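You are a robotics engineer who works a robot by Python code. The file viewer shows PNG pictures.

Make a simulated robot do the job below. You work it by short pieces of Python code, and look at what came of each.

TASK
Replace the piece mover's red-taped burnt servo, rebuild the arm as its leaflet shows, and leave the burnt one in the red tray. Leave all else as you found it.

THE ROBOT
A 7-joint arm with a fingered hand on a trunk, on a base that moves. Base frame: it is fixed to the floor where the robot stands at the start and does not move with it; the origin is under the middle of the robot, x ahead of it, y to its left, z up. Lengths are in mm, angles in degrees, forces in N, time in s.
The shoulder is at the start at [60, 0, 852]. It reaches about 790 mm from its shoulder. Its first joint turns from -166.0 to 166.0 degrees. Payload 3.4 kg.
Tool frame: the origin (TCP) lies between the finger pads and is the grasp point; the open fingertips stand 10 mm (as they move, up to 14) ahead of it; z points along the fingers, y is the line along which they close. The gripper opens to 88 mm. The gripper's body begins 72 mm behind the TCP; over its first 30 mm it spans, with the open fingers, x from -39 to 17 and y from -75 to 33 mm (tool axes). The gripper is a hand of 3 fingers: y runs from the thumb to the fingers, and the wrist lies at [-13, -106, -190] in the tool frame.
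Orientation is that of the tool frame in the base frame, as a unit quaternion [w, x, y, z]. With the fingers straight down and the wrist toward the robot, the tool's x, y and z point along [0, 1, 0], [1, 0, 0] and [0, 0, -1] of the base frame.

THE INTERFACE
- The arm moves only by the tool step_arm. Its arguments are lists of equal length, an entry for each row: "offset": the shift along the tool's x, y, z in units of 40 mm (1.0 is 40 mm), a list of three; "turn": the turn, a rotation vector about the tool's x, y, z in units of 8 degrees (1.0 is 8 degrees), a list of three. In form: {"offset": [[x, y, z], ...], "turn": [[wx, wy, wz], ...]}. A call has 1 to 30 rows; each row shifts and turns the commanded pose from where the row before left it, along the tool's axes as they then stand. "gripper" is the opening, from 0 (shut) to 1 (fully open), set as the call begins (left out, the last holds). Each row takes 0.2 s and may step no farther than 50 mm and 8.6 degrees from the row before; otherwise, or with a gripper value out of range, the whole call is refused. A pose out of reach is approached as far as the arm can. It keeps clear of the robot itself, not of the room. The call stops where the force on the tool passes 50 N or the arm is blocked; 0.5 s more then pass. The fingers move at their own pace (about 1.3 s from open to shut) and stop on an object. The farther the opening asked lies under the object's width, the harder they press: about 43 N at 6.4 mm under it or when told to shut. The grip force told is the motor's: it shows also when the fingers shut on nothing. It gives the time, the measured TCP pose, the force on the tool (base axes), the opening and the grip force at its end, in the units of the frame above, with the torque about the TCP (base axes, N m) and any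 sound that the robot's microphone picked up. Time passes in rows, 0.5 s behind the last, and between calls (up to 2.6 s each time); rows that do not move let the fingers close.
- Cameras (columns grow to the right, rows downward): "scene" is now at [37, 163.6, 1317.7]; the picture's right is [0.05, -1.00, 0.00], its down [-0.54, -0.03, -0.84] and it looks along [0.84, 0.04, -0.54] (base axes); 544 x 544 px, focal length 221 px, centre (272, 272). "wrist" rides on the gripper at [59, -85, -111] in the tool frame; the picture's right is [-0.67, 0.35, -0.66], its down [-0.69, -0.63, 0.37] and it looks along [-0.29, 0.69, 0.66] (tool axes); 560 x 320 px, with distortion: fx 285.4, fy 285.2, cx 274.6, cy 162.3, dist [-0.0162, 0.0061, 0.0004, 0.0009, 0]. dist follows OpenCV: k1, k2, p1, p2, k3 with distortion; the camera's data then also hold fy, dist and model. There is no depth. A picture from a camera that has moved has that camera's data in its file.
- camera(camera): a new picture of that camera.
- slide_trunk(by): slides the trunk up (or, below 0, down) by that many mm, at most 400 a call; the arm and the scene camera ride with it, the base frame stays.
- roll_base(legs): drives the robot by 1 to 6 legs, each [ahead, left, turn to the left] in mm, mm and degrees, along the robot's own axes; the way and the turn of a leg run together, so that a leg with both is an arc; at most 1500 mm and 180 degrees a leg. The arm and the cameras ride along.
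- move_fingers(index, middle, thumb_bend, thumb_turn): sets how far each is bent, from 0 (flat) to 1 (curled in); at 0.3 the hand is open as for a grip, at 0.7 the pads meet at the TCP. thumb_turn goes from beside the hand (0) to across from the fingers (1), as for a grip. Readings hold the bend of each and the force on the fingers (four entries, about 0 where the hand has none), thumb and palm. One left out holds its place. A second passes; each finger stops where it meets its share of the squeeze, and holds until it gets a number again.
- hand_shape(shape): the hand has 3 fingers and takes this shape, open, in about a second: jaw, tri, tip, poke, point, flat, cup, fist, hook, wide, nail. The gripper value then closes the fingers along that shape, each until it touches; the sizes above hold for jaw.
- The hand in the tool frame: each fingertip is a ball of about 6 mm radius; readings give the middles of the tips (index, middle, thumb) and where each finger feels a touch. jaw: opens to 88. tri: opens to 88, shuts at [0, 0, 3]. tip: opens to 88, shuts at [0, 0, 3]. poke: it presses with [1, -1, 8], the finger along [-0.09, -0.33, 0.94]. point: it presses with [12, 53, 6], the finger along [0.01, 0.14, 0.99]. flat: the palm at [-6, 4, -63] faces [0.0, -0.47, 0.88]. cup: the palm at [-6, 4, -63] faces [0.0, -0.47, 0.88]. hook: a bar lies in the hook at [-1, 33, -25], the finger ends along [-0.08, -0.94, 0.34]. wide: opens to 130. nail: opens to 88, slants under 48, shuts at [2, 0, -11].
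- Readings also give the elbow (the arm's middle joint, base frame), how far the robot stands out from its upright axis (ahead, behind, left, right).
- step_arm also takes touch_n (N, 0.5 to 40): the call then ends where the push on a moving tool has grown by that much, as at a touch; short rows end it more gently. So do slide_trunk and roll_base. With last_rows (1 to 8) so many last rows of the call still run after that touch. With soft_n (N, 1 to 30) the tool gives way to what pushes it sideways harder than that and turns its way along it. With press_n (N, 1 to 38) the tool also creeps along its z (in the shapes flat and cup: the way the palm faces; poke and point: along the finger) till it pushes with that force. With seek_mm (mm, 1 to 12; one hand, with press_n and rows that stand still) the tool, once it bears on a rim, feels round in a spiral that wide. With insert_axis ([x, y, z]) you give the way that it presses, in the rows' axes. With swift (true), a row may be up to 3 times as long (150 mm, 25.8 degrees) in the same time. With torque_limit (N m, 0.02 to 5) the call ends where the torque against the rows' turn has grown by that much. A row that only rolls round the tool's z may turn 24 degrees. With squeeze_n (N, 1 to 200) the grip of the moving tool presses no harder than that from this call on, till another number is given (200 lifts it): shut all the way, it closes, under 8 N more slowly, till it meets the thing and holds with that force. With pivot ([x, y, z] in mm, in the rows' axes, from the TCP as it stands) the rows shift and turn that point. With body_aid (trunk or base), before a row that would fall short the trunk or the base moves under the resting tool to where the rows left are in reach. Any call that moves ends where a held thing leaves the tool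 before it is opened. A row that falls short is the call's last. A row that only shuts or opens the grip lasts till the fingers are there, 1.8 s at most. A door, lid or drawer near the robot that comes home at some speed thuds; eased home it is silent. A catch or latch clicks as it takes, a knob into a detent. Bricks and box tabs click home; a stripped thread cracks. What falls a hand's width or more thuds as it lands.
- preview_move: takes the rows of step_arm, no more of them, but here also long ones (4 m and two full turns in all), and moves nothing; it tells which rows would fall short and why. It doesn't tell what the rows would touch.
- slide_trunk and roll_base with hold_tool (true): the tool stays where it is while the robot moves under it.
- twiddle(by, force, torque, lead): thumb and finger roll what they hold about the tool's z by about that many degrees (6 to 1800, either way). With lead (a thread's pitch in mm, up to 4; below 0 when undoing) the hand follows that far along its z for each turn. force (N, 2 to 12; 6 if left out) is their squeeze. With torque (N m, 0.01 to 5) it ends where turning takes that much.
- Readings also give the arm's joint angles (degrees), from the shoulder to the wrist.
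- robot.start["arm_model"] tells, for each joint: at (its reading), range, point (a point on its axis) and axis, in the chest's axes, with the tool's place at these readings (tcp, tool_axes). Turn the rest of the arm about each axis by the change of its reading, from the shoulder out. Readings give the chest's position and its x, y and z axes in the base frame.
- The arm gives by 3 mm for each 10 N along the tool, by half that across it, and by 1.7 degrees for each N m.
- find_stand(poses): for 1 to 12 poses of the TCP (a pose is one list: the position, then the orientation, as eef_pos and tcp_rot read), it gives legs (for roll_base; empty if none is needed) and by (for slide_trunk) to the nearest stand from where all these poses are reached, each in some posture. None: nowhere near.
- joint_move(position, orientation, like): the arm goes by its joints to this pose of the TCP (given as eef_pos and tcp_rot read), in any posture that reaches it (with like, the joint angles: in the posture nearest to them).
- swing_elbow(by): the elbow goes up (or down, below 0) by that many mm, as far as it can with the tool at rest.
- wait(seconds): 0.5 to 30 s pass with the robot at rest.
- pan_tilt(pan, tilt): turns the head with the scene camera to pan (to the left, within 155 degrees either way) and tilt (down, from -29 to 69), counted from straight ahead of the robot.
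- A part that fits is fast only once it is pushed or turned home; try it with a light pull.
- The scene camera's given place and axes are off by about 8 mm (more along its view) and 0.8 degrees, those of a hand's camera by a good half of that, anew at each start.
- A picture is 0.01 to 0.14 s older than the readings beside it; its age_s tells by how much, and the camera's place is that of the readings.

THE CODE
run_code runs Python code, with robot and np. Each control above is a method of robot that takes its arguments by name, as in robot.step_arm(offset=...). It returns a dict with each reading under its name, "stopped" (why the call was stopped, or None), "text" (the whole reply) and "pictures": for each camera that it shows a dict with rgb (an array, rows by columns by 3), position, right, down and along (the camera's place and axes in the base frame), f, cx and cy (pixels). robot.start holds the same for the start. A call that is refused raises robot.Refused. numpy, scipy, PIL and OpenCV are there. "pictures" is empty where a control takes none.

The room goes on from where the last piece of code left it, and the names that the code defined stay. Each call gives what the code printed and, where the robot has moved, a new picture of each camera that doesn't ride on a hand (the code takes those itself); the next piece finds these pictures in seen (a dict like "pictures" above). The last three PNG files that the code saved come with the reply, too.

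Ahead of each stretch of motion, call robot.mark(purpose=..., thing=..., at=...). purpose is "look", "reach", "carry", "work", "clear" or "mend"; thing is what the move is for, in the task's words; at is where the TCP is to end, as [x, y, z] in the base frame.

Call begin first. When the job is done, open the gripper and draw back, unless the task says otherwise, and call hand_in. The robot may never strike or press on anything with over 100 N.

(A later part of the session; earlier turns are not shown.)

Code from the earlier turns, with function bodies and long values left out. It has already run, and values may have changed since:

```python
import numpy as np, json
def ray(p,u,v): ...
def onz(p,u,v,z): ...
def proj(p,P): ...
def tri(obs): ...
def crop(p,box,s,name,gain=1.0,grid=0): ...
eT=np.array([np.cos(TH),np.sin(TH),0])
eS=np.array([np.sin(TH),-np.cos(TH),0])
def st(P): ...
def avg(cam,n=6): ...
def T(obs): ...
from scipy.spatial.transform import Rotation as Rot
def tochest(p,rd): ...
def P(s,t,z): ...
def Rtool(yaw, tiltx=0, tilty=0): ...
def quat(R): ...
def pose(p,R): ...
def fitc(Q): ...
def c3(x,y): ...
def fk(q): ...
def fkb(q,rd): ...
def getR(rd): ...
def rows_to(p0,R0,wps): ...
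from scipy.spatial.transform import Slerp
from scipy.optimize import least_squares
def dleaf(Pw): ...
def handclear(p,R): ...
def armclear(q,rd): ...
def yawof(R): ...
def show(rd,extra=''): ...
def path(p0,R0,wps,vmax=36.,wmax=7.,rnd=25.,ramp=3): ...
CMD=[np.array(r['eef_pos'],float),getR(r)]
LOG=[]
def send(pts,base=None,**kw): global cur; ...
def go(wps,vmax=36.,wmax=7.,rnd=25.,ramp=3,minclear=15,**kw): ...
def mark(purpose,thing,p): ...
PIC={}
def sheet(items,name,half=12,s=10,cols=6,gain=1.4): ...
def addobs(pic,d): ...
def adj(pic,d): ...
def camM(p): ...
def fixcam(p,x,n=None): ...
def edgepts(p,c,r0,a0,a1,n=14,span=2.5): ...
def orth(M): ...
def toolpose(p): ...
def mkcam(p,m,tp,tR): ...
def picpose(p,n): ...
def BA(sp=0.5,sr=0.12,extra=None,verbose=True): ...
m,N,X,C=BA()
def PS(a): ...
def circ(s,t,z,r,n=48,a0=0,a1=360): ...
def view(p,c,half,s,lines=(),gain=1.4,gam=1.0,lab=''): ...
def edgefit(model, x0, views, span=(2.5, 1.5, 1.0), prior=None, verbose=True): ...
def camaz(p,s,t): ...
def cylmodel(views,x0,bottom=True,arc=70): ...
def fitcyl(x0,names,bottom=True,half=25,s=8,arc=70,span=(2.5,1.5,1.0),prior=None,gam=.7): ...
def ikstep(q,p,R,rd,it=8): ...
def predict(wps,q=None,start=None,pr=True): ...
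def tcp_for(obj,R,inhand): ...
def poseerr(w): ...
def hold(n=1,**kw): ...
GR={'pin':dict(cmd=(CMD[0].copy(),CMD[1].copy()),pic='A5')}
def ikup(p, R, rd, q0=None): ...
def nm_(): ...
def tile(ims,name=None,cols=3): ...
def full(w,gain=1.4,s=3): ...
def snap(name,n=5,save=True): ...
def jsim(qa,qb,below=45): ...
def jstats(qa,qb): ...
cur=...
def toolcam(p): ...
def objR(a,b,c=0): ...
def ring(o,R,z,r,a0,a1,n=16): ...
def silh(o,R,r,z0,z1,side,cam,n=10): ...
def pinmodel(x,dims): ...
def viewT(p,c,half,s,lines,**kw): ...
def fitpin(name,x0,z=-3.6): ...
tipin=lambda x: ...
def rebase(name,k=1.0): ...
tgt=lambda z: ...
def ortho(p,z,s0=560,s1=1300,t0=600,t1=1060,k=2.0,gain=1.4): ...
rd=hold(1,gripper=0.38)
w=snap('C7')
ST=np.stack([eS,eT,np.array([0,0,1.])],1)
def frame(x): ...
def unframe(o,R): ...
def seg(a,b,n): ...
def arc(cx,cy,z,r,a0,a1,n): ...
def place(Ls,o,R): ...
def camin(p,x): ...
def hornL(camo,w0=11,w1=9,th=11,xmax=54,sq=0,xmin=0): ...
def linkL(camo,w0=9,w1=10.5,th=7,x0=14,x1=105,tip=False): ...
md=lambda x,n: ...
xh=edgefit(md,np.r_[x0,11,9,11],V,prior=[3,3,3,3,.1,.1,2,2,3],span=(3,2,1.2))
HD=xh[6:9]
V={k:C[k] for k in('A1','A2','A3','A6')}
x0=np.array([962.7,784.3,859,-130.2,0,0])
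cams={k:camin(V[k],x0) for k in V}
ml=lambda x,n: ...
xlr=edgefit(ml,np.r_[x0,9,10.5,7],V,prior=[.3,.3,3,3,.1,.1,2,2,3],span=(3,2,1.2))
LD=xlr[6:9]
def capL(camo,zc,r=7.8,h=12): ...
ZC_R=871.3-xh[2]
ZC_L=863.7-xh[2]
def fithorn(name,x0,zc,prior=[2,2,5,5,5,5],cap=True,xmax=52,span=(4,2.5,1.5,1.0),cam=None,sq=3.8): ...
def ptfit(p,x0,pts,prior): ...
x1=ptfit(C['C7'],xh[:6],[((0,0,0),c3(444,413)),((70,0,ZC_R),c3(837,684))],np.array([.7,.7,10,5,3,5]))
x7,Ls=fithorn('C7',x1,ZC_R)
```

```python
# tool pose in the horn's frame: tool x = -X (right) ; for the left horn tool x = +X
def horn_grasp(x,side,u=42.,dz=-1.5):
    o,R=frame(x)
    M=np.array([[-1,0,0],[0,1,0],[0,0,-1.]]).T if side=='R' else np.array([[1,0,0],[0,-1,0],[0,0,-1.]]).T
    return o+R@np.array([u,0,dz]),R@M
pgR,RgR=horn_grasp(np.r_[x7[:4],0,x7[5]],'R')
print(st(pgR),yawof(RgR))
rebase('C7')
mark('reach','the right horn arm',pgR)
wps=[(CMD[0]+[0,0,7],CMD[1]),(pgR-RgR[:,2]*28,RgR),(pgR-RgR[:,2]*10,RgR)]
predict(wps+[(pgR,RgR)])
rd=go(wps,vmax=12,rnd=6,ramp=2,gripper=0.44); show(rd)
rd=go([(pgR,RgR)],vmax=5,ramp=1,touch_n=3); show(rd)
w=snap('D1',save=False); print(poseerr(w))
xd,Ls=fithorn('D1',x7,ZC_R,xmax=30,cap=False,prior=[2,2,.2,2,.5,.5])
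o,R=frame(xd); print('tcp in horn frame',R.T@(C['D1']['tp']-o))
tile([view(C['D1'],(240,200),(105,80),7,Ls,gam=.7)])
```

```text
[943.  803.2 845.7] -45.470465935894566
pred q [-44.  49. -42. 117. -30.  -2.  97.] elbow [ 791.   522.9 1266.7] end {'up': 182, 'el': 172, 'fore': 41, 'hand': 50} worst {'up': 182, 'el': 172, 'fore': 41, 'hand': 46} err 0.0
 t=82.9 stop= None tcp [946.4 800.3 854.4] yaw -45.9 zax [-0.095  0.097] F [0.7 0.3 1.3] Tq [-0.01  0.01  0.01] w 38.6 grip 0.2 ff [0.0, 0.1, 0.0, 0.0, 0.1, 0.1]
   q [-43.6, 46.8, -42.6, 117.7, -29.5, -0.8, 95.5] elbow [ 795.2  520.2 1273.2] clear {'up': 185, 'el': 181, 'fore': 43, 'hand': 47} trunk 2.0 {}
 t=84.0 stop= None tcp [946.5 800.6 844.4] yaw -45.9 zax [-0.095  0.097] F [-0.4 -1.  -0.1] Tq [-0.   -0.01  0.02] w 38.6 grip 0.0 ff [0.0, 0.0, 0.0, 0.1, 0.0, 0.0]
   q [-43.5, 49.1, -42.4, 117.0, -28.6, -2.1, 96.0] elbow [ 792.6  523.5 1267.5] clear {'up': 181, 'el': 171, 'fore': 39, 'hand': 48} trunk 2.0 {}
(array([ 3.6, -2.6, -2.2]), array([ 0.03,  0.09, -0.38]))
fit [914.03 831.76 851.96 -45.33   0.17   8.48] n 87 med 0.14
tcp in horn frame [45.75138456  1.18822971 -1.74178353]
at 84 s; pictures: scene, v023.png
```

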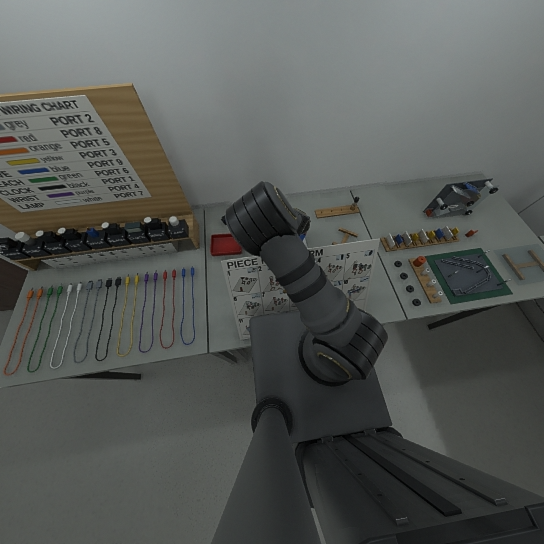

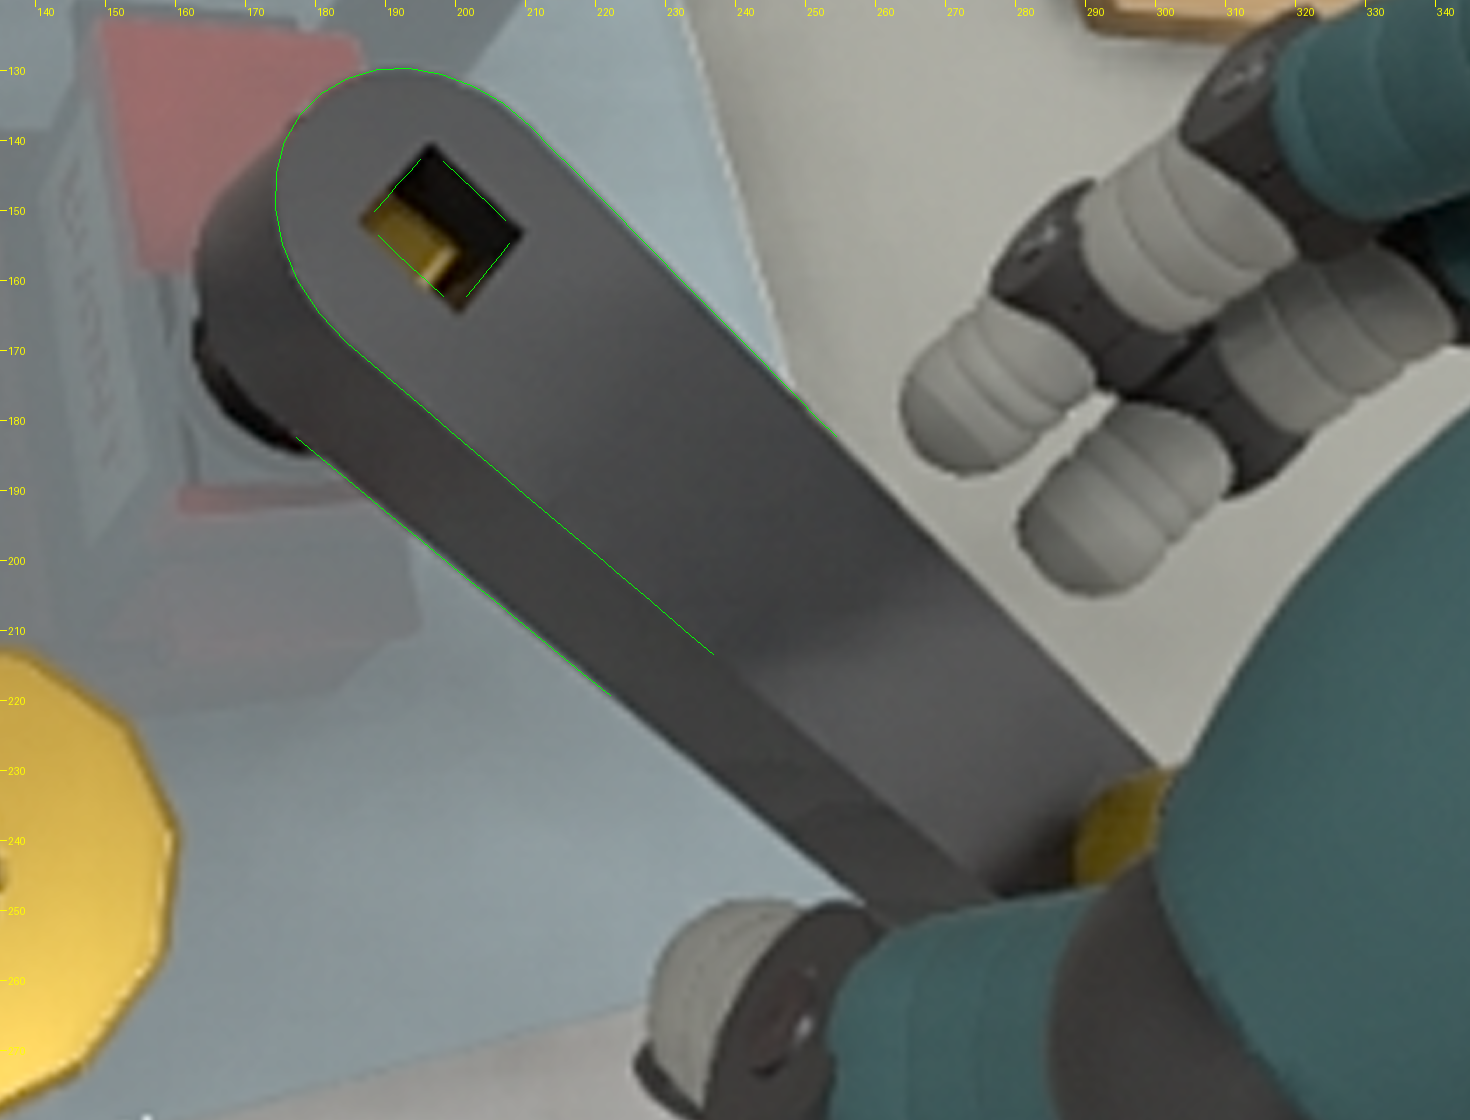

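```python
q,_=ikup(pgR,RgR,cur); print(q.round(),st(fkb(q,cur)[2][3]),armclear(q,cur))
rd=robot.swing_elbow(by=40); cur=rd; show(rd); print(rd['text'][:200])
w=snap('D2',save=False); print(poseerr(w))
```

```text
[ -5.  38.  -0. 117.  77. -23. -30.] [ 906.   538.7 1298.5] {'up': 185, 'el': 198, 'fore': 48, 'hand': 50}
 t=86.2 stop= None tcp [945.  801.1 844.3] yaw -46.0 zax [-0.095  0.099] F [ 0.1 -0.1 -0.6] Tq [-0.01  0.01  0.02] w 38.6 grip 0.3 ff [0.0, 0.0, 0.1, 0.0, 0.0, 0.0]
   q [-25.2, 41.0, -22.2, 117.0, 76.7, -12.4, -19.8] elbow [ 851.9  534.1 1293.2] clear {'up': 185, 'el': 192, 'fore': 44, 'hand': 48} trunk 2.0 {}
clock: 86.2
eef_pos: [1235.2, -95.3, 844.3]
tcp_rot: [-0.048, 0.709, 0.701, 0.049]
contact_force: [0.0, -0.1, -0.6]
torque: [0.0, 0.01, 0.02]
gripper_width: 38.6
finger_force: 0.3
shape: jaw
bend: [0.
(array([ 2.6, -1.7, -1.9]), array([ 0.01, -0.04, -0.4 ]))
at 86 s; pictures: scene
```

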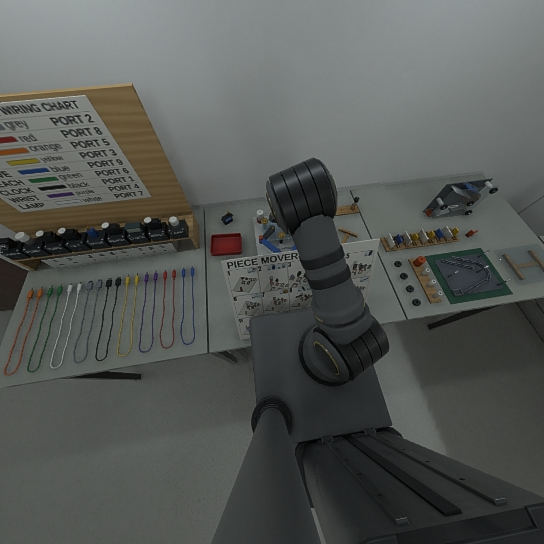

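```python
def send(pts,**kw):
    global cur
    p0,R0=CMD; o,t_=rows_to(p0,R0,pts)
    rd=robot.step_arm(offset=o,turn=t_,**kw); cur=rd; LOG.append(((p0.copy(),R0.copy()),pts,kw,{k:v for k,v in rd.items() if k!='pictures'}))
    pm=np.array(rd['eef_pos'],float)
    if 'press_n' in kw or 'soft_n' in kw: 
        CMD[:]=[pm,pts[-1][1].copy() if 'soft_n' not in kw and rd['stopped'] is None else getR(rd)]
    elif rd['stopped'] is None: CMD[:]=[pts[-1][0].copy(),pts[-1][1].copy()]
    elif "row's line" in rd['stopped']:
        import re
        k=int(re.search(r'row (\d+)',rd['stopped']).group(1))-1
        a=(p0,R0) if k==0 else pts[k-1]; b=pts[k]; d=b[0]-a[0]; u=(pm-a[0])@d/max(d@d,1e-9)
        CMD[:]=[a[0]+u*d,Slerp([0,1],Rot.from_matrix([a[1],b[1]]))([float(np.clip(u,0,1))]).as_matrix()[0]]
    else: CMD[:]=[pm,getR(rd)]
    return rd
rebase('D2',0.8)
rd=hold(1,gripper=0.0,squeeze_n=15); show(rd); print(rd['fingertips'])
w=snap('D3',save=False); print(poseerr(w))
xd3,Ls=fithorn('D3',xd,ZC_R,xmax=30,cap=False,prior=[2,2,.2,2,.5,.5])
tile([view(C['D3'],(240,200),(105,80),7,Ls,gam=.7)])
```

```text
t=88.1 stop= None tcp [945.3 801.4 844.5] yaw -45.9 zax [-0.095  0.099] F [0.4 0.6 1.5] Tq [0.02 0.02 0.05] w 13.1 grip 14.7 ff [9.5, 5.4, 0.1, 0.0, 13.6, 0.0]
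   q [-25.3, 41.0, -22.3, 117.0, 76.6, -12.3, -19.8] elbow [ 851.9  534.1 1293.2] clear {'up': 185, 'el': 192, 'fore': 44, 'hand': 48} trunk 2.0 {'mean force': [0.44, 0.05, 0.25], 'touch': [[4.6, 6.5, 3.2], [-9.4, 6.6, 3.3], [-0.6, -10.9, 2.4]]}
[[4.1, 10.1, 3.7], [-8.9, 11.0, 2.7], [-0.1, -15.1, 2.4]]
(array([ 0.9, -0. , -0.2]), array([ 0.02,  0.01, -0.02]))
fit [913.06 833.24 852.16 -45.94   0.06   7.84] n 85 med 0.1
at 88 s; pictures: scene, v024.png
```

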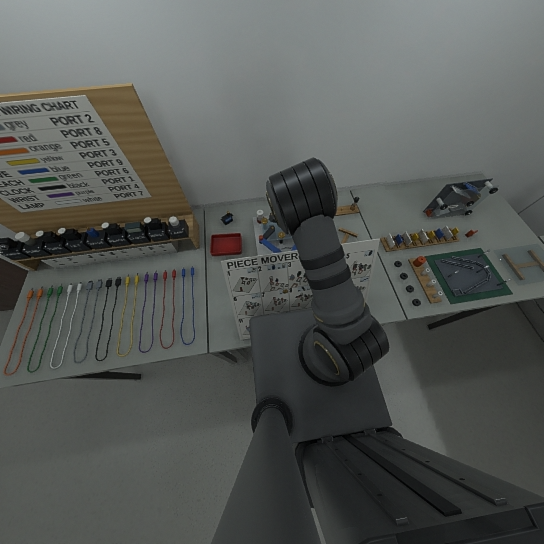

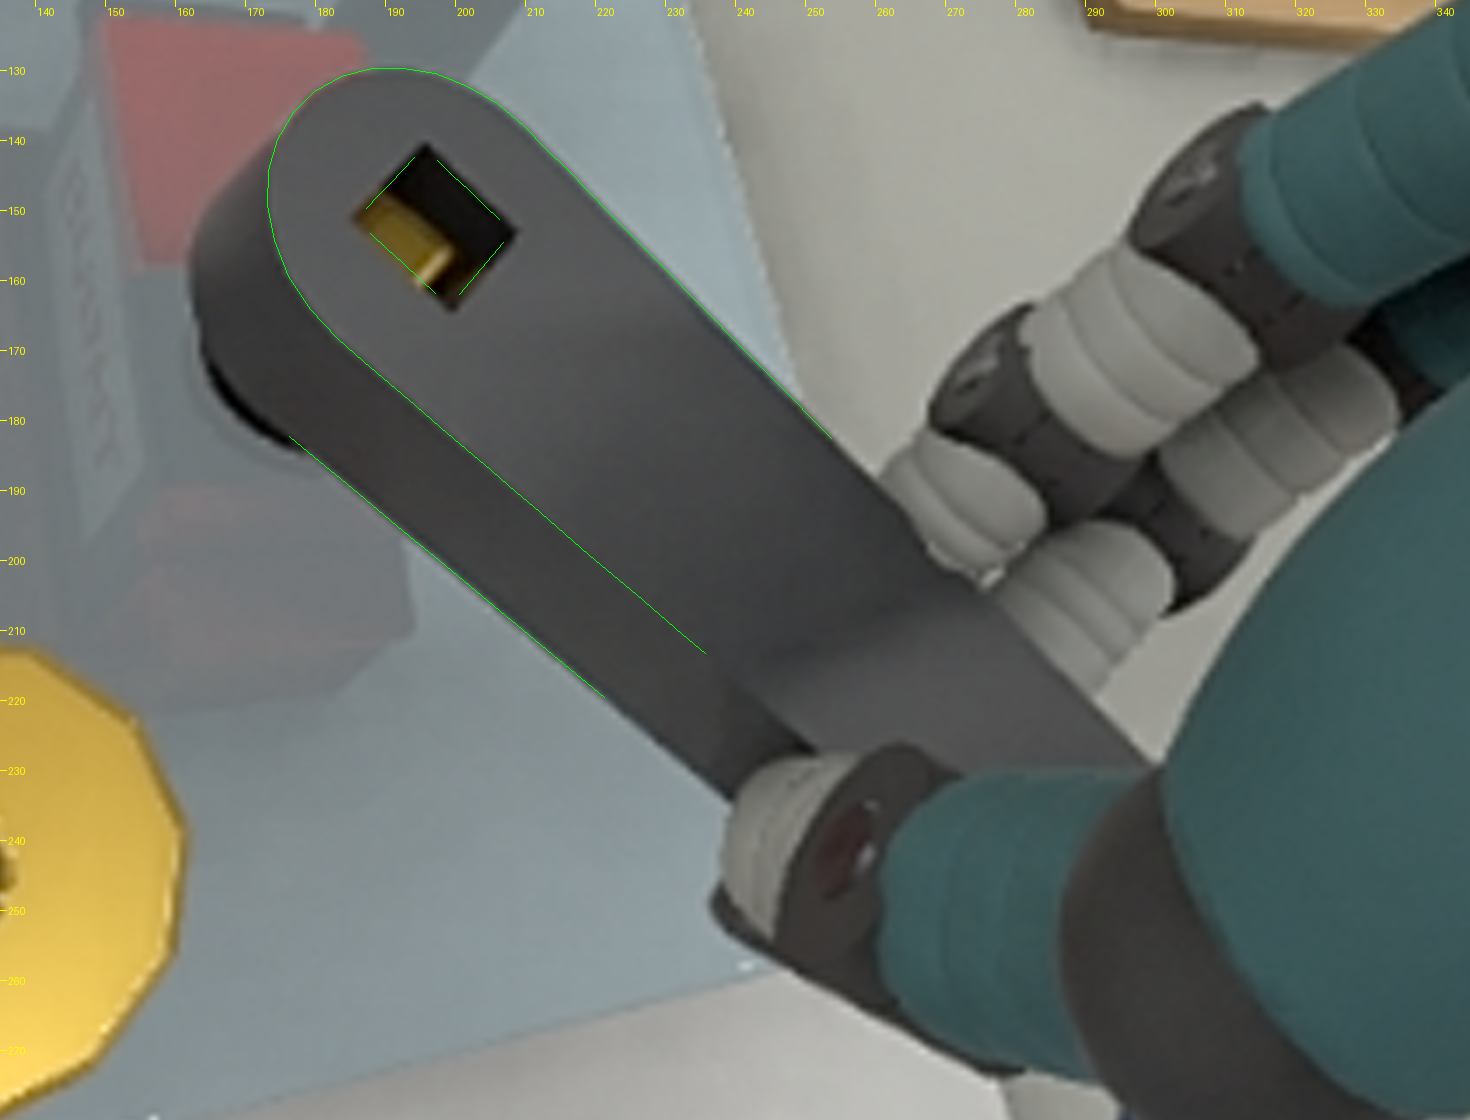

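```python
def inhand(name,x):
    o,R=frame(x);c=C[name]; return c['tR'].T@(o-c['tp']),c['tR'].T@R
def tool_for(x,ih):
    o,R=frame(x); tR=R@ih[1].T; return o-tR@ih[0],tR
ihR=inhand('D3',xd3); print(ihR[0].round(1),Rot.from_matrix(ihR[1]).as_euler('ZXY',degrees=True).round(1))
a=tool_for([912.7,833.6,854,-45.7,0,0],ihR); b=tool_for([912.7,833.6,885,-45.7,0,0],ihR)
mark('work','the right horn arm with its link, off the shaft',b[0])
rd=go([a,b],vmax=6,wmax=2.5,rnd=2,ramp=2,touch_n=6); show(rd)
w=snap('D4')
def scene(n=4,box=(200,170,380,300),s=8):
    p=avg('scene',n); crop(p,box,s,nm_(),1.5,10); return p
Sx=scene()
```

```text
[46.1 -1.6 -1.8] [  0.1  -0.1 180. ]
 t=90.7 stop= None tcp [945.2 801.6 882. ] yaw -45.6 zax [-0.002 -0.006] F [-0.4  0.3 -0.5] Tq [ 0.06 -0.03 -0.01] w 11.4 grip 15.6 ff [9.4, 4.1, 0.1, 0.1, 13.6, 0.0]
   q [-18.0, 34.0, -12.4, 113.3, 114.0, -24.4, -66.4] elbow [ 875.8  520.9 1311.6] clear {'up': 192, 'el': 216, 'fore': 76, 'hand': 71} trunk 2.0 {'touch': [[4.2, 6.7, 2.4], [-9.0, 6.5, 2.6], [-0.5, -10.8, 1.1]]}
at 91 s; pictures: scene, v025.png, v026.png
```

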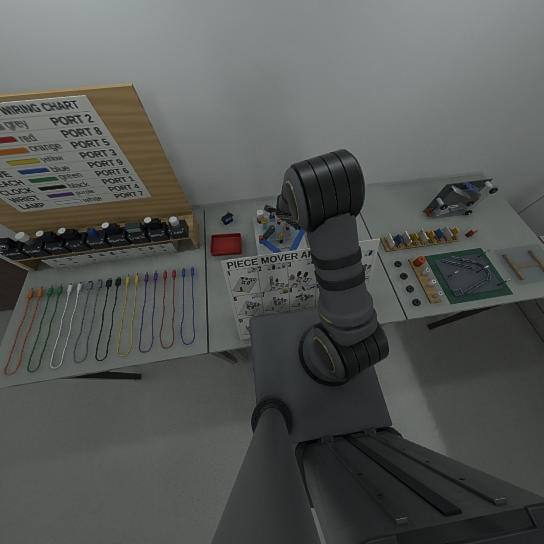

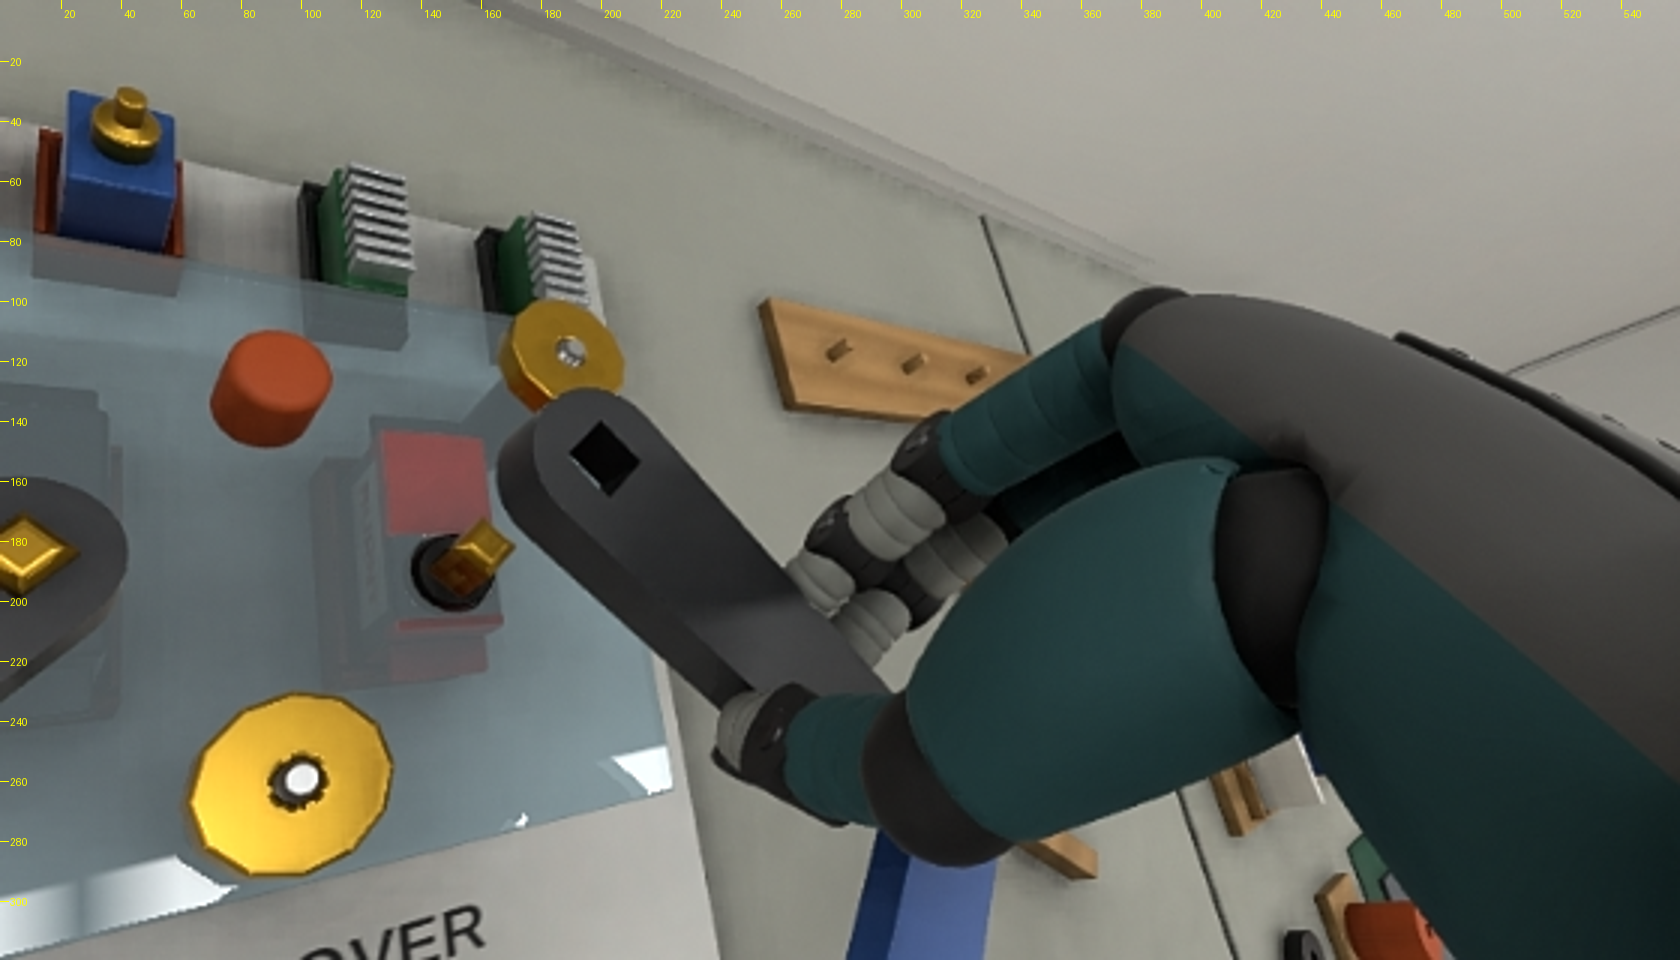

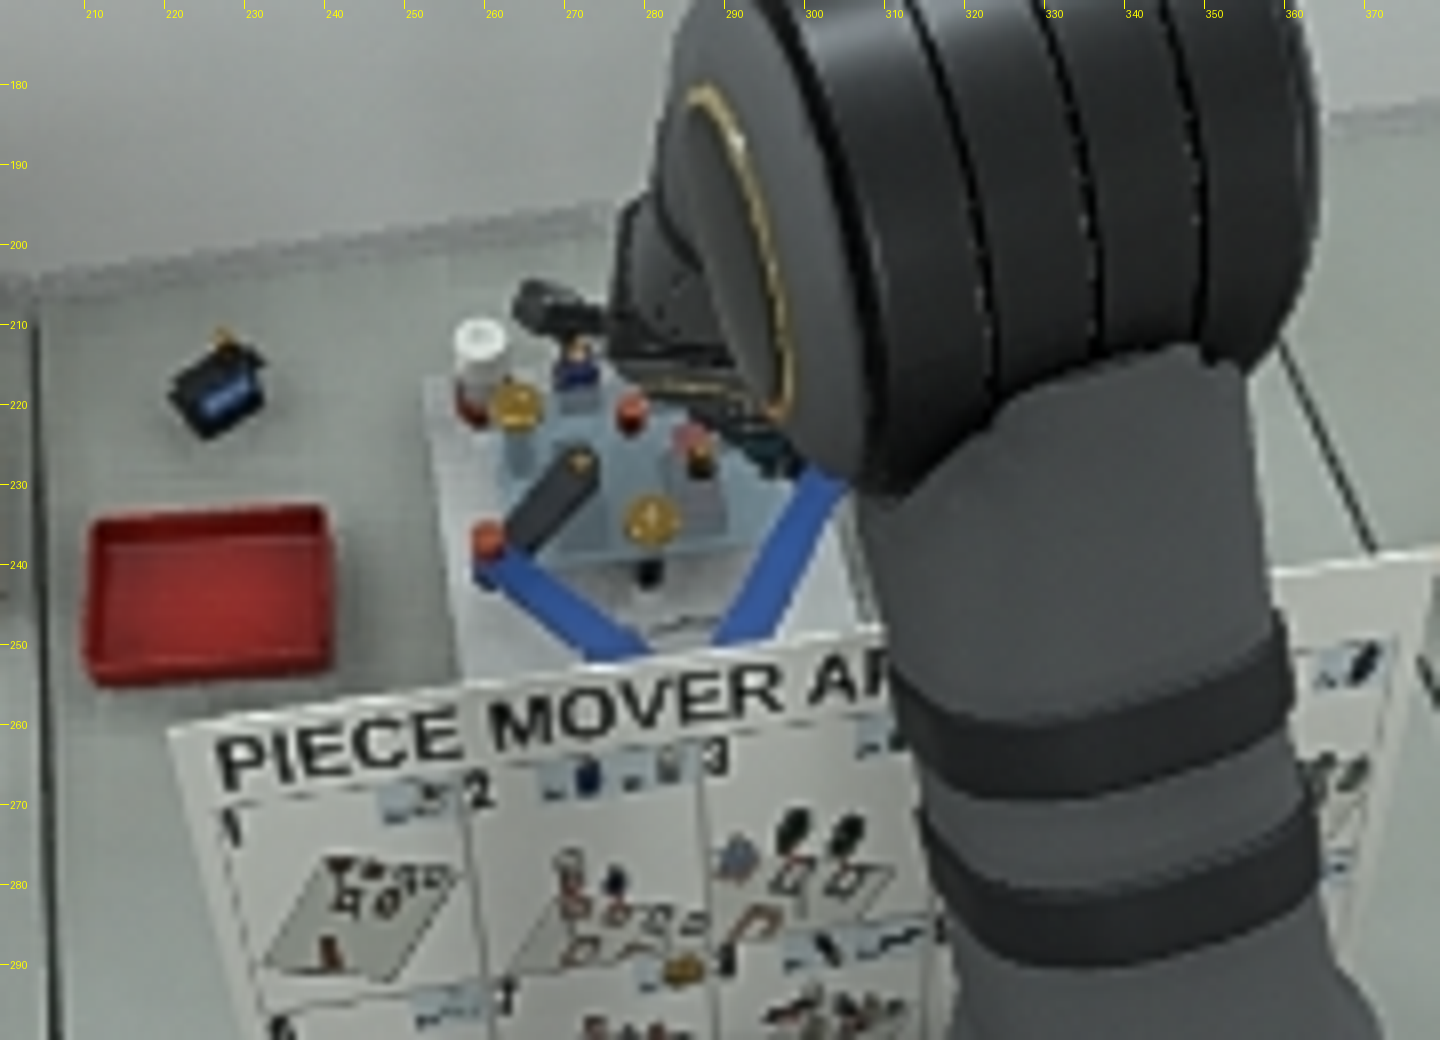

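```python
c=C['D4']; xg=unframe(c['tp']+c['tR']@ihR[0],c['tR']@ihR[1]); print(xg.round(1))
for rl in(8,14):
    x0=xg.copy(); x0[4]=rl
    x4,Ls=fithorn('D4',x0,ZC_R,xmax=30,cap=False,prior=[2,2,1,3,10,3],span=(5,3,2,1.2))
o,R=frame(x4); 
def linkframe(xh_,ang,droop,dz):
    o,R=frame(xh_); return o+R@np.array([70,0,dz]),R@Rot.from_euler('ZY',[ang,droop],degrees=True).as_matrix()
DZR=859-844.4
lo,lR=linkframe(x4,-85,0,DZR)
LL=place(linkL(lR.T@(c['position']-lo),*LD,x0=10,x1=120,tip=True),lo,lR)
print('tip',st(lo+lR[:,0]*124.5))
tile([view(c,(240,220),(120,100),6,Ls+LL,gam=.7)])
print(robot.wait(seconds=1.0)['mean force'])
```

```text
[912.2 834.4 883.8 -45.8  -0.3  -0.1]
fit [912.61 833.45 886.2  -46.96   1.97   2.89] n 85 med 0.1
fit [912.62 833.46 886.19 -47.     1.98   2.82] n 85 med 0.11
tip [877.3 689.1 892.5]
[-0.1, 0.23, -1.52]
at 92 s; pictures: scene, v027.png
```

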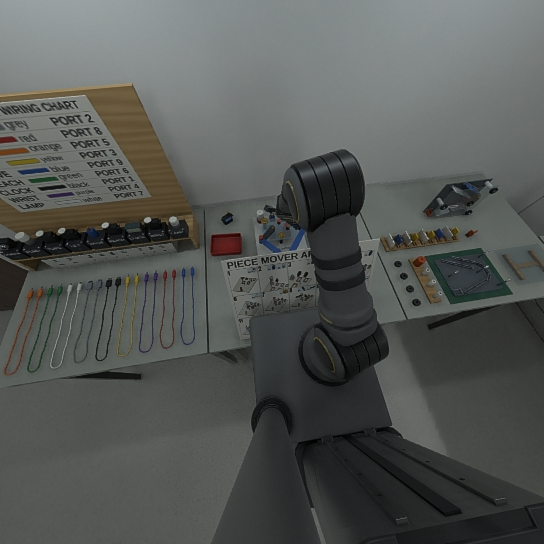

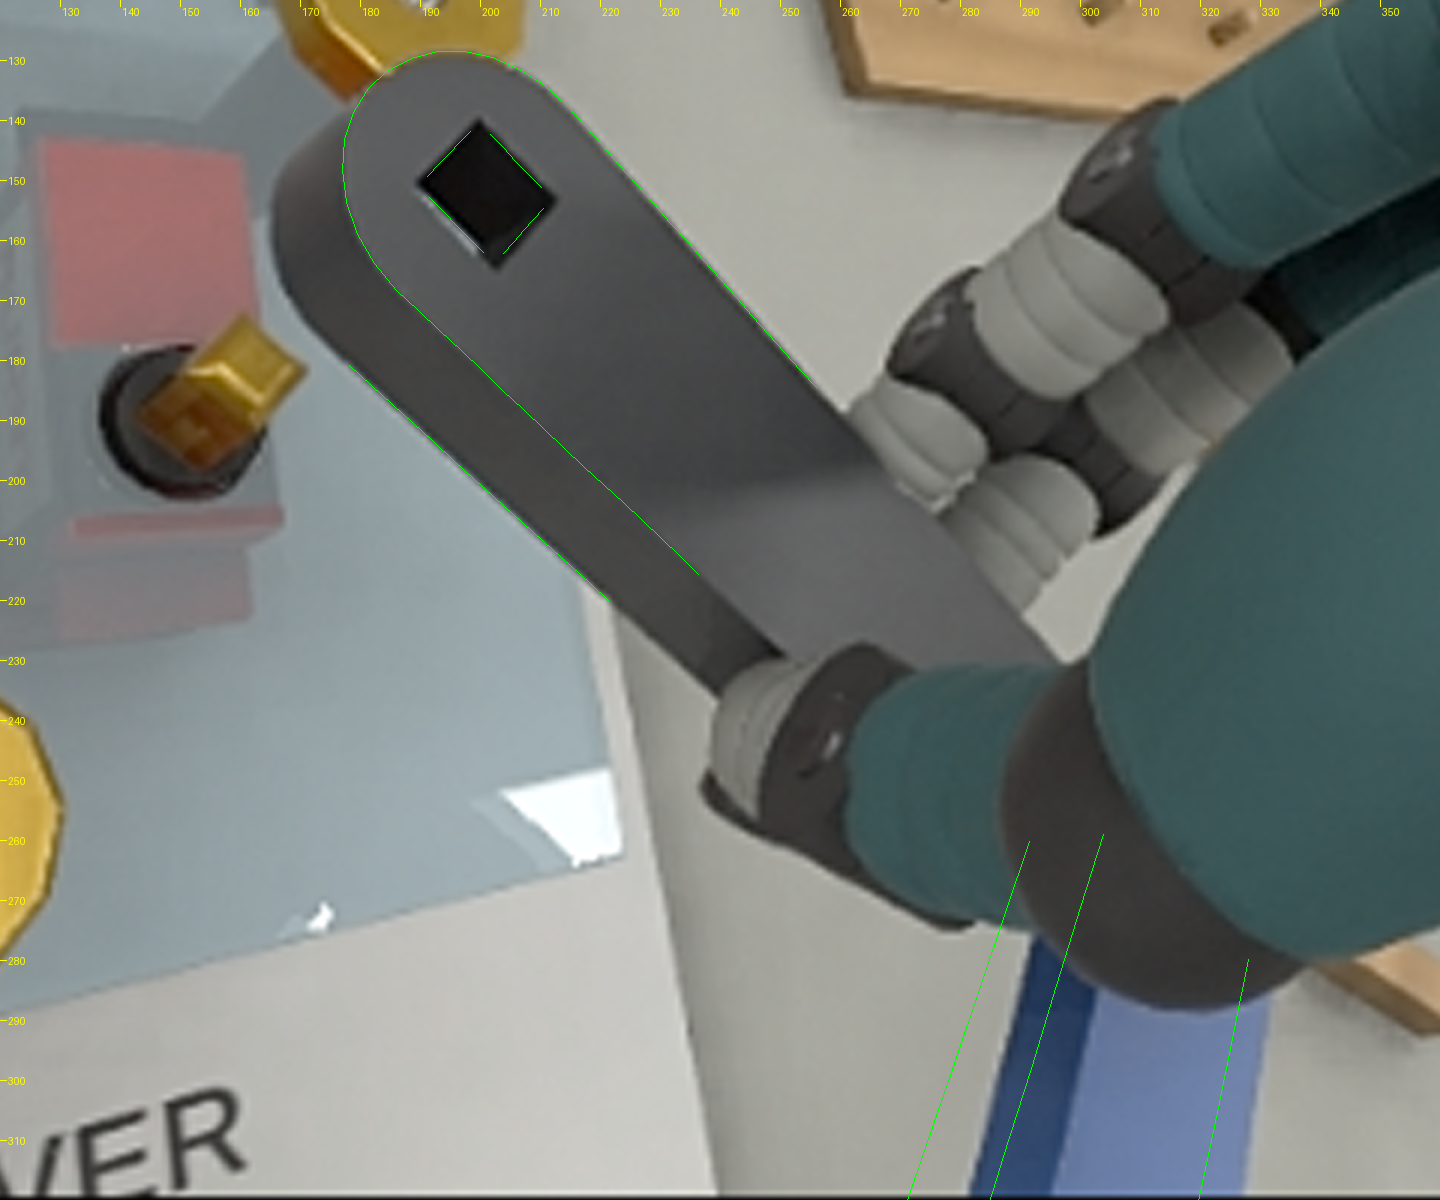

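```python
def fitlink(name,xh_,dz,a0,x0=22,x1=42,prior=[10,2],span=(5,3,2,1.2),tip=False,cam=None):
    p=cam or C[name]; lo,lR=linkframe(xh_,*a0,dz); co=lR.T@(p['position']-lo)
    md=lambda x,n: place(linkL(co,*LD,x0=x0,x1=x1,tip=tip),*linkframe(xh_,x[0],x[1],dz))
    x=edgefit(md,a0,{name:p},prior=prior,span=span); lo,lR=linkframe(xh_,*x,dz)
    print('link tip',st(lo+lR[:,0]*124.5)); return x,md(x,name)
xlk,LL=fitlink('D4',x4,DZR,[-77,2],x0=24,x1=36)
tile([view(C['D4'],(300,280),(50,40),6,LL,gam=.7)])
ihR2=inhand('D4',x4)
ZT=780.5
parkR=[1016,812,ZT+11.3,-90,0,0]
up=tool_for([1016,812,885,-90,0,0],ihR2); dn=tool_for(parkR,ihR2)
print(st(up[0]),st(dn[0]),yawof(dn[1]))
predict([up,dn])
```

```text
fit [-78.62  -2.69] n 34 med 0.2
link tip [888.2 680.2 897.8]
[1018.9  766.7  882.9] [1018.9  766.7  789.7] -88.75646693216794
pred q [-10.  55. -11.  97. 138. -40. -54.] elbow [ 888.7  581.6 1237.7] end {'up': 149, 'el': 132, 'fore': 73, 'hand': 119} worst {'up': 149, 'el': 132, 'fore': 73, 'hand': 71} err 0.0
at 92 s; pictures: v028.png
```

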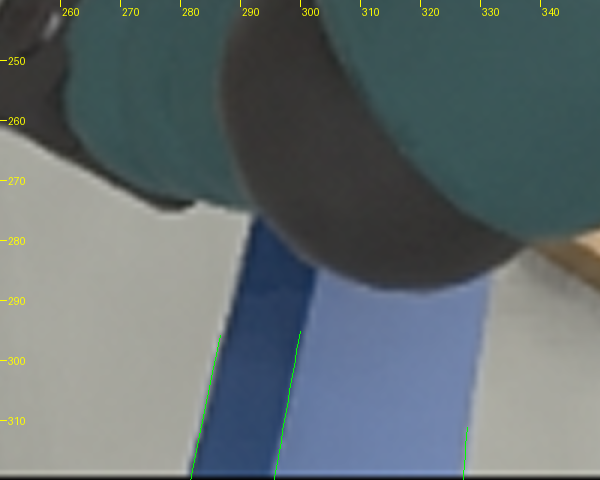

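```python
parkR=[1021,816,ZT+11.9,-94,3,0]
up=tool_for([1021,816,880,-94,3,0],ihR2); dn=tool_for(parkR,ihR2)
mark('carry','the right half-arm, to the table',dn[0])
rd=go([up,(dn[0]+[0,0,62],dn[1])],vmax=16,wmax=5,rnd=8); show(rd)
rd=go([(dn[0]+[0,0,10],dn[1])],vmax=8,ramp=1,touch_n=3); show(rd)
if rd['stopped'] is None:
    rd=go([(dn[0]+[0,0,-4],dn[1])],vmax=2.5,ramp=1,touch_n=2.5); show(rd)
w=snap('D5'); c=C['D5']; xg=unframe(c['tp']+c['tR']@ihR2[0],c['tR']@ihR2[1]); print(xg.round(1))
x5,Ls=fithorn('D5',xg,ZC_R,xmax=30,cap=False,prior=[2,2,1,3,5,3])
```

```text
t=94.9 stop= None tcp [1020.8  771.1  850.6] yaw -92.8 zax [ 0.01  -0.057] F [-0.5  0.2 -0.5] Tq [ 0.02 -0.04  0.02] w 11.4 grip 14.6 ff [8.9, 4.9, 0.0, 0.0, 13.9, 0.0]
   q [-10.7, 46.6, -11.1, 97.9, 140.4, -50.0, -56.4] elbow [ 890.6  563.5 1267.8] clear {'up': 169, 'el': 165, 'fore': 97, 'hand': 121} trunk 2.0 {'touch': [[5.9, 5.9, 3.9], [-8.6, 7.7, 4.1], [-0.2, -11.5, 0.9]]}
 t=97.6 stop= None tcp [1019.9  771.1  799. ] yaw -92.8 zax [ 0.008 -0.056] F [-0.  -0.3 -2. ] Tq [-0.02 -0.04 -0.01] w 11.6 grip 15.9 ff [9.4, 5.2, 0.0, 0.1, 14.7, 0.0]
   q [-11.7, 55.4, -12.3, 94.4, 140.6, -45.5, -53.1] elbow [ 883.8  582.2 1233.2] clear {'up': 147, 'el': 129, 'fore': 79, 'hand': 129} trunk 2.0 {'touch': [[5.5, 7.2, 3.9], [-9.1, 7.8, 4.2], [0.1, -11.0, 1.6]]}
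 t=99.7 stop= stopped in row 7: the force on the tool changed by as much as was asked; the commanded pose now lies on the row's line, as far along as the tool got tcp [1022.5  770.6  789.8] yaw -92.8 zax [ 0.008 -0.056] F [ 0.1  0.8 -0.2] Tq [ 0.02 -0.01  0.01] w 11.6 grip 15.0 ff [9.5, 5.4, 0.0, 0.0, 14.7, 0.1]
   q [-11.4, 57.0, -12.0, 93.6, 140.2, -45.0, -52.4] elbow [ 881.7  584.8 1229.5] clear {'up': 143, 'el': 122, 'fore': 76, 'hand': 132} trunk 2.0 {'touch': [[6.4, 6.9, 4.3], [-9.0, 7.5, 4.5], [0.1, -11.0, 1.4]]}
[1022.5  815.3  792.3  -94.     3.    -0.1]
fit [1022.74  816.1   792.59  -93.65    2.     -0.13] n 87 med 0.09
at 100 s; pictures: scene, v029.png
```

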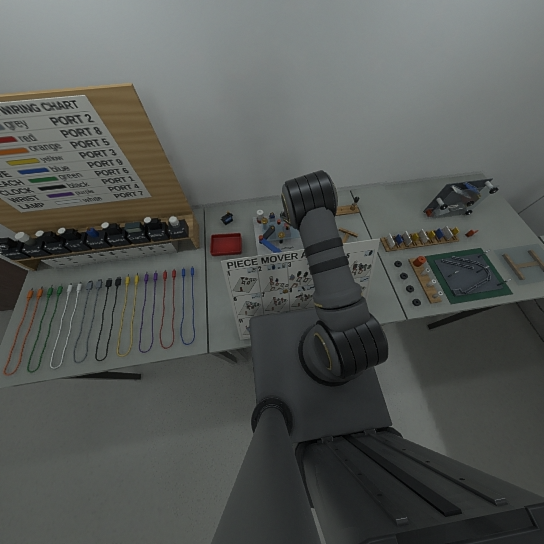

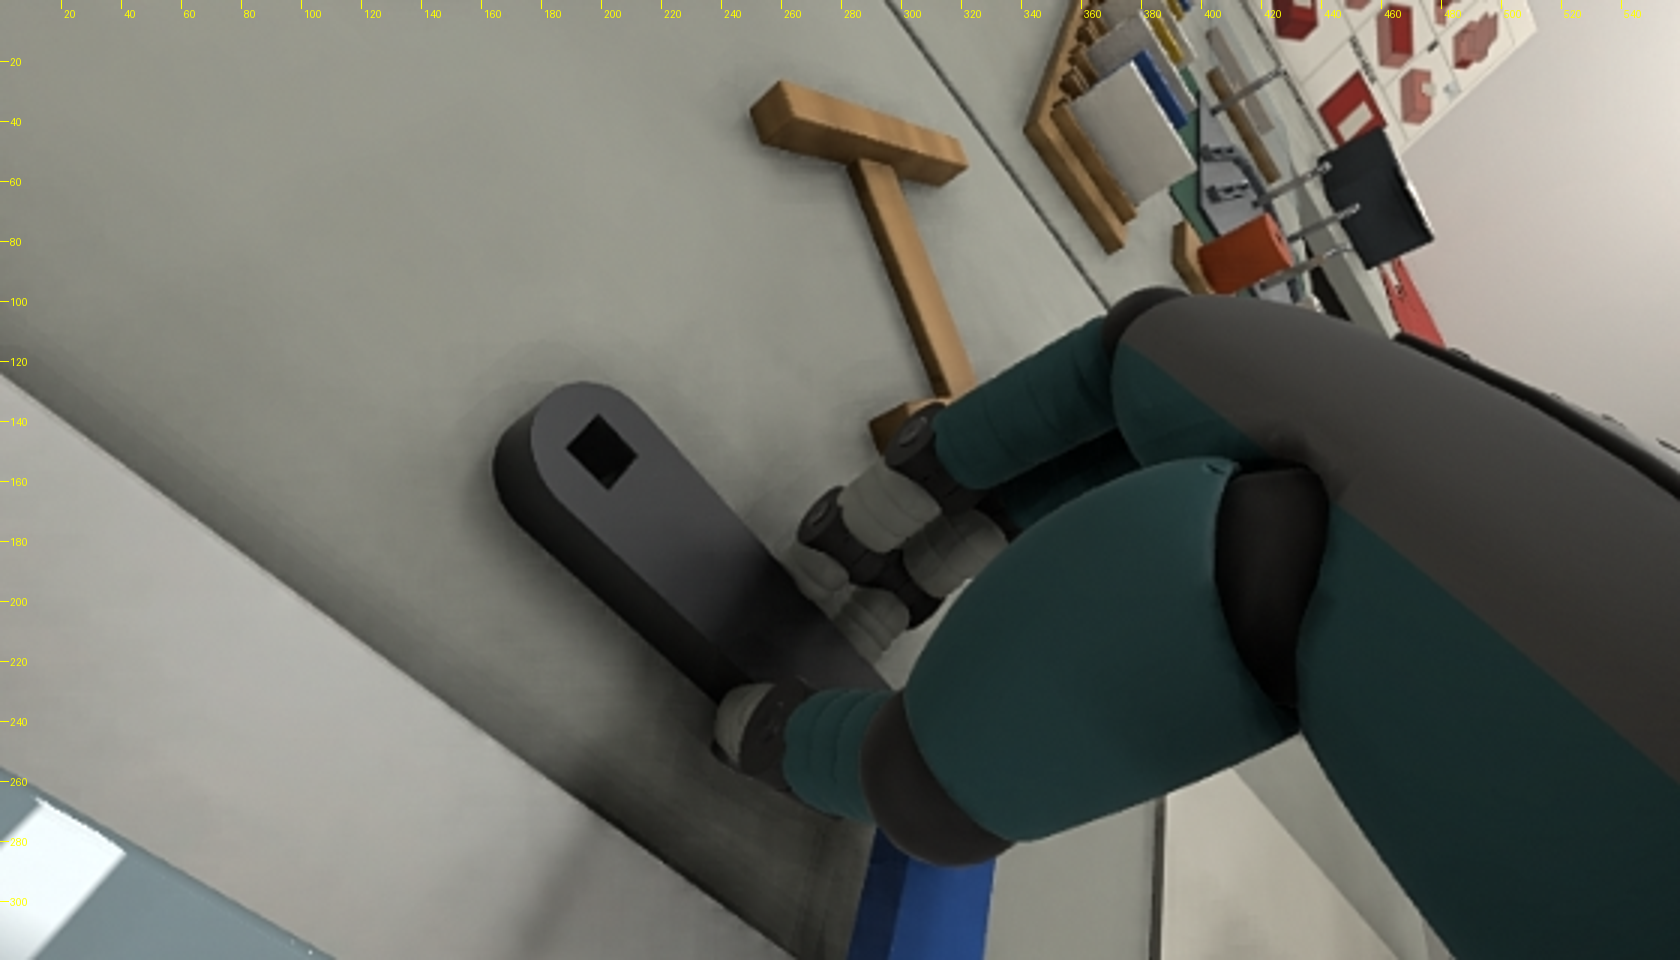

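```python
GR['parkR']=dict(tp=C['D5']['tp'].copy(),tR=C['D5']['tR'].copy(),x=x5.copy())
mark('clear','the right half-arm',CMD[0]+[0,0,50])
rd=hold(1,gripper=0.42); show(rd)
w=snap('D6',save=False)
x6R,Ls=fithorn('D6',x5,ZC_R,xmax=40,cap=False,prior=[2,2,.5,3,3,1])
xlk6,LL=fitlink('D6',x6R,DZR,xlk,x0=24,x1=36)
tile([view(C['D6'],(240,220),(120,100),4,Ls+LL,gam=.7)])
xL0=np.array([853.1,834.0,844.4,-135.3,0,0])
pgL,RgL=horn_grasp(xL0,'R',u=41); print(st(pgL),yawof(RgL))
wps=[(CMD[0]+[0,0,60],CMD[1]),(P(960,790,905),Rtool(-105)),(pgL+[0,0,55],RgL),(pgL+[0,0,38],RgL)]
predict(wps+[(pgL,RgL)])
def preview(wps):
    o,t_=rows_to(*CMD,wps); print(robot.preview_move(offset=o,turn=t_)['text'][:400])
preview(wps+[(pgL,RgL)])
```

```text
t=101.1 stop= None tcp [1022.4  770.5  789.4] yaw -92.8 zax [ 0.007 -0.053] F [ 0.7 -0.   0.9] Tq [ 0.01 -0.02 -0.02] w 37.8 grip 0.1 ff [0.0, 0.0, 0.0, 0.1, 0.0, 0.0]
   q [-11.3, 57.0, -12.0, 93.6, 140.2, -44.9, -52.4] elbow [ 881.7  584.8 1229.5] clear {'up': 143, 'el': 123, 'fore': 76, 'hand': 132} trunk 2.0 {'mean force': [0.0, -0.37, 0.32]}
fit [1022.39  816.25  792.86  -94.04    3.64   -0.77] n 87 med 0.13
fit [-75.28   2.01] n 32 med 0.16
link tip [894.7 723.5 796.8]
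[824.  805.2 842.9] -135.3
pred q [-22.  75.  -5.  43. 169. -95. -24.] elbow [ 829.2  595.6 1149.6] end {'up': 88, 'el': 44, 'fore': 81, 'hand': 196} worst {'up': 88, 'el': 44, 'fore': 77, 'hand': 122} err 0.0
every row is in reach
fingertips at the last pose, as now bent (base frame): [[1157.0, -34.0, 840.0], [1143.0, -33.0, 839.0], [1152.0, 18.0, 841.0]]
at 101 s; pictures: scene, v030.png
```

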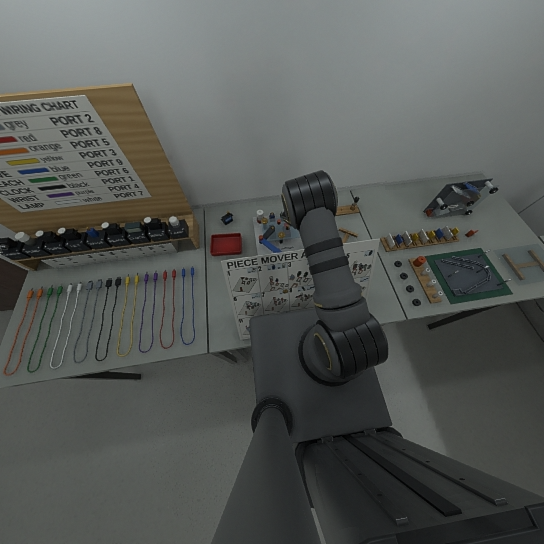

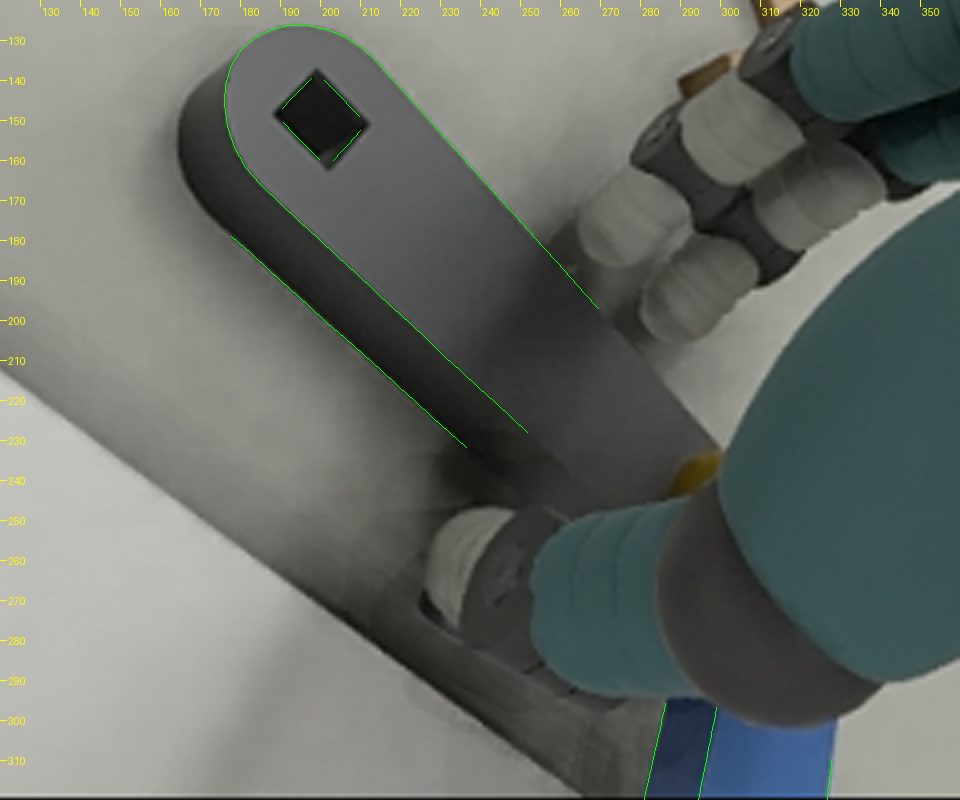

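```python
mark('reach','the left horn arm',pgL)
rd=go(wps,vmax=28,rnd=20,gripper=0.44); show(rd)
w=snap('E1'); print(poseerr(w))
xe,Ls=fithorn('E1',xL0,ZC_L,xmax=40,cap=False,sq=0,prior=[2,2,.05,2,.1,.1])
```

```text
t=104.4 stop= None tcp [822.3 804.5 882.4] yaw -135.3 zax [ 0.003 -0.003] F [0.3 0.4 0.7] Tq [-0.04 -0.01 -0.04] w 38.1 grip 0.1 ff [0.0, 0.0, 0.1, 0.0, 0.0, 0.0]
   q [-11.6, 70.5, 19.6, 46.3, 148.5, -101.4, -17.0] elbow [ 862.9  602.8 1171.6] clear {'up': 97, 'el': 63, 'fore': 104, 'hand': 181} trunk 2.0 {}
(array([-2.1, -0.5,  1.7]), array([-0.25,  0.02,  0.12]))
fit [ 851.71  835.02  844.4  -135.95    0.3     0.02] n 63 med 0.13
at 104 s; pictures: scene, v031.png
```

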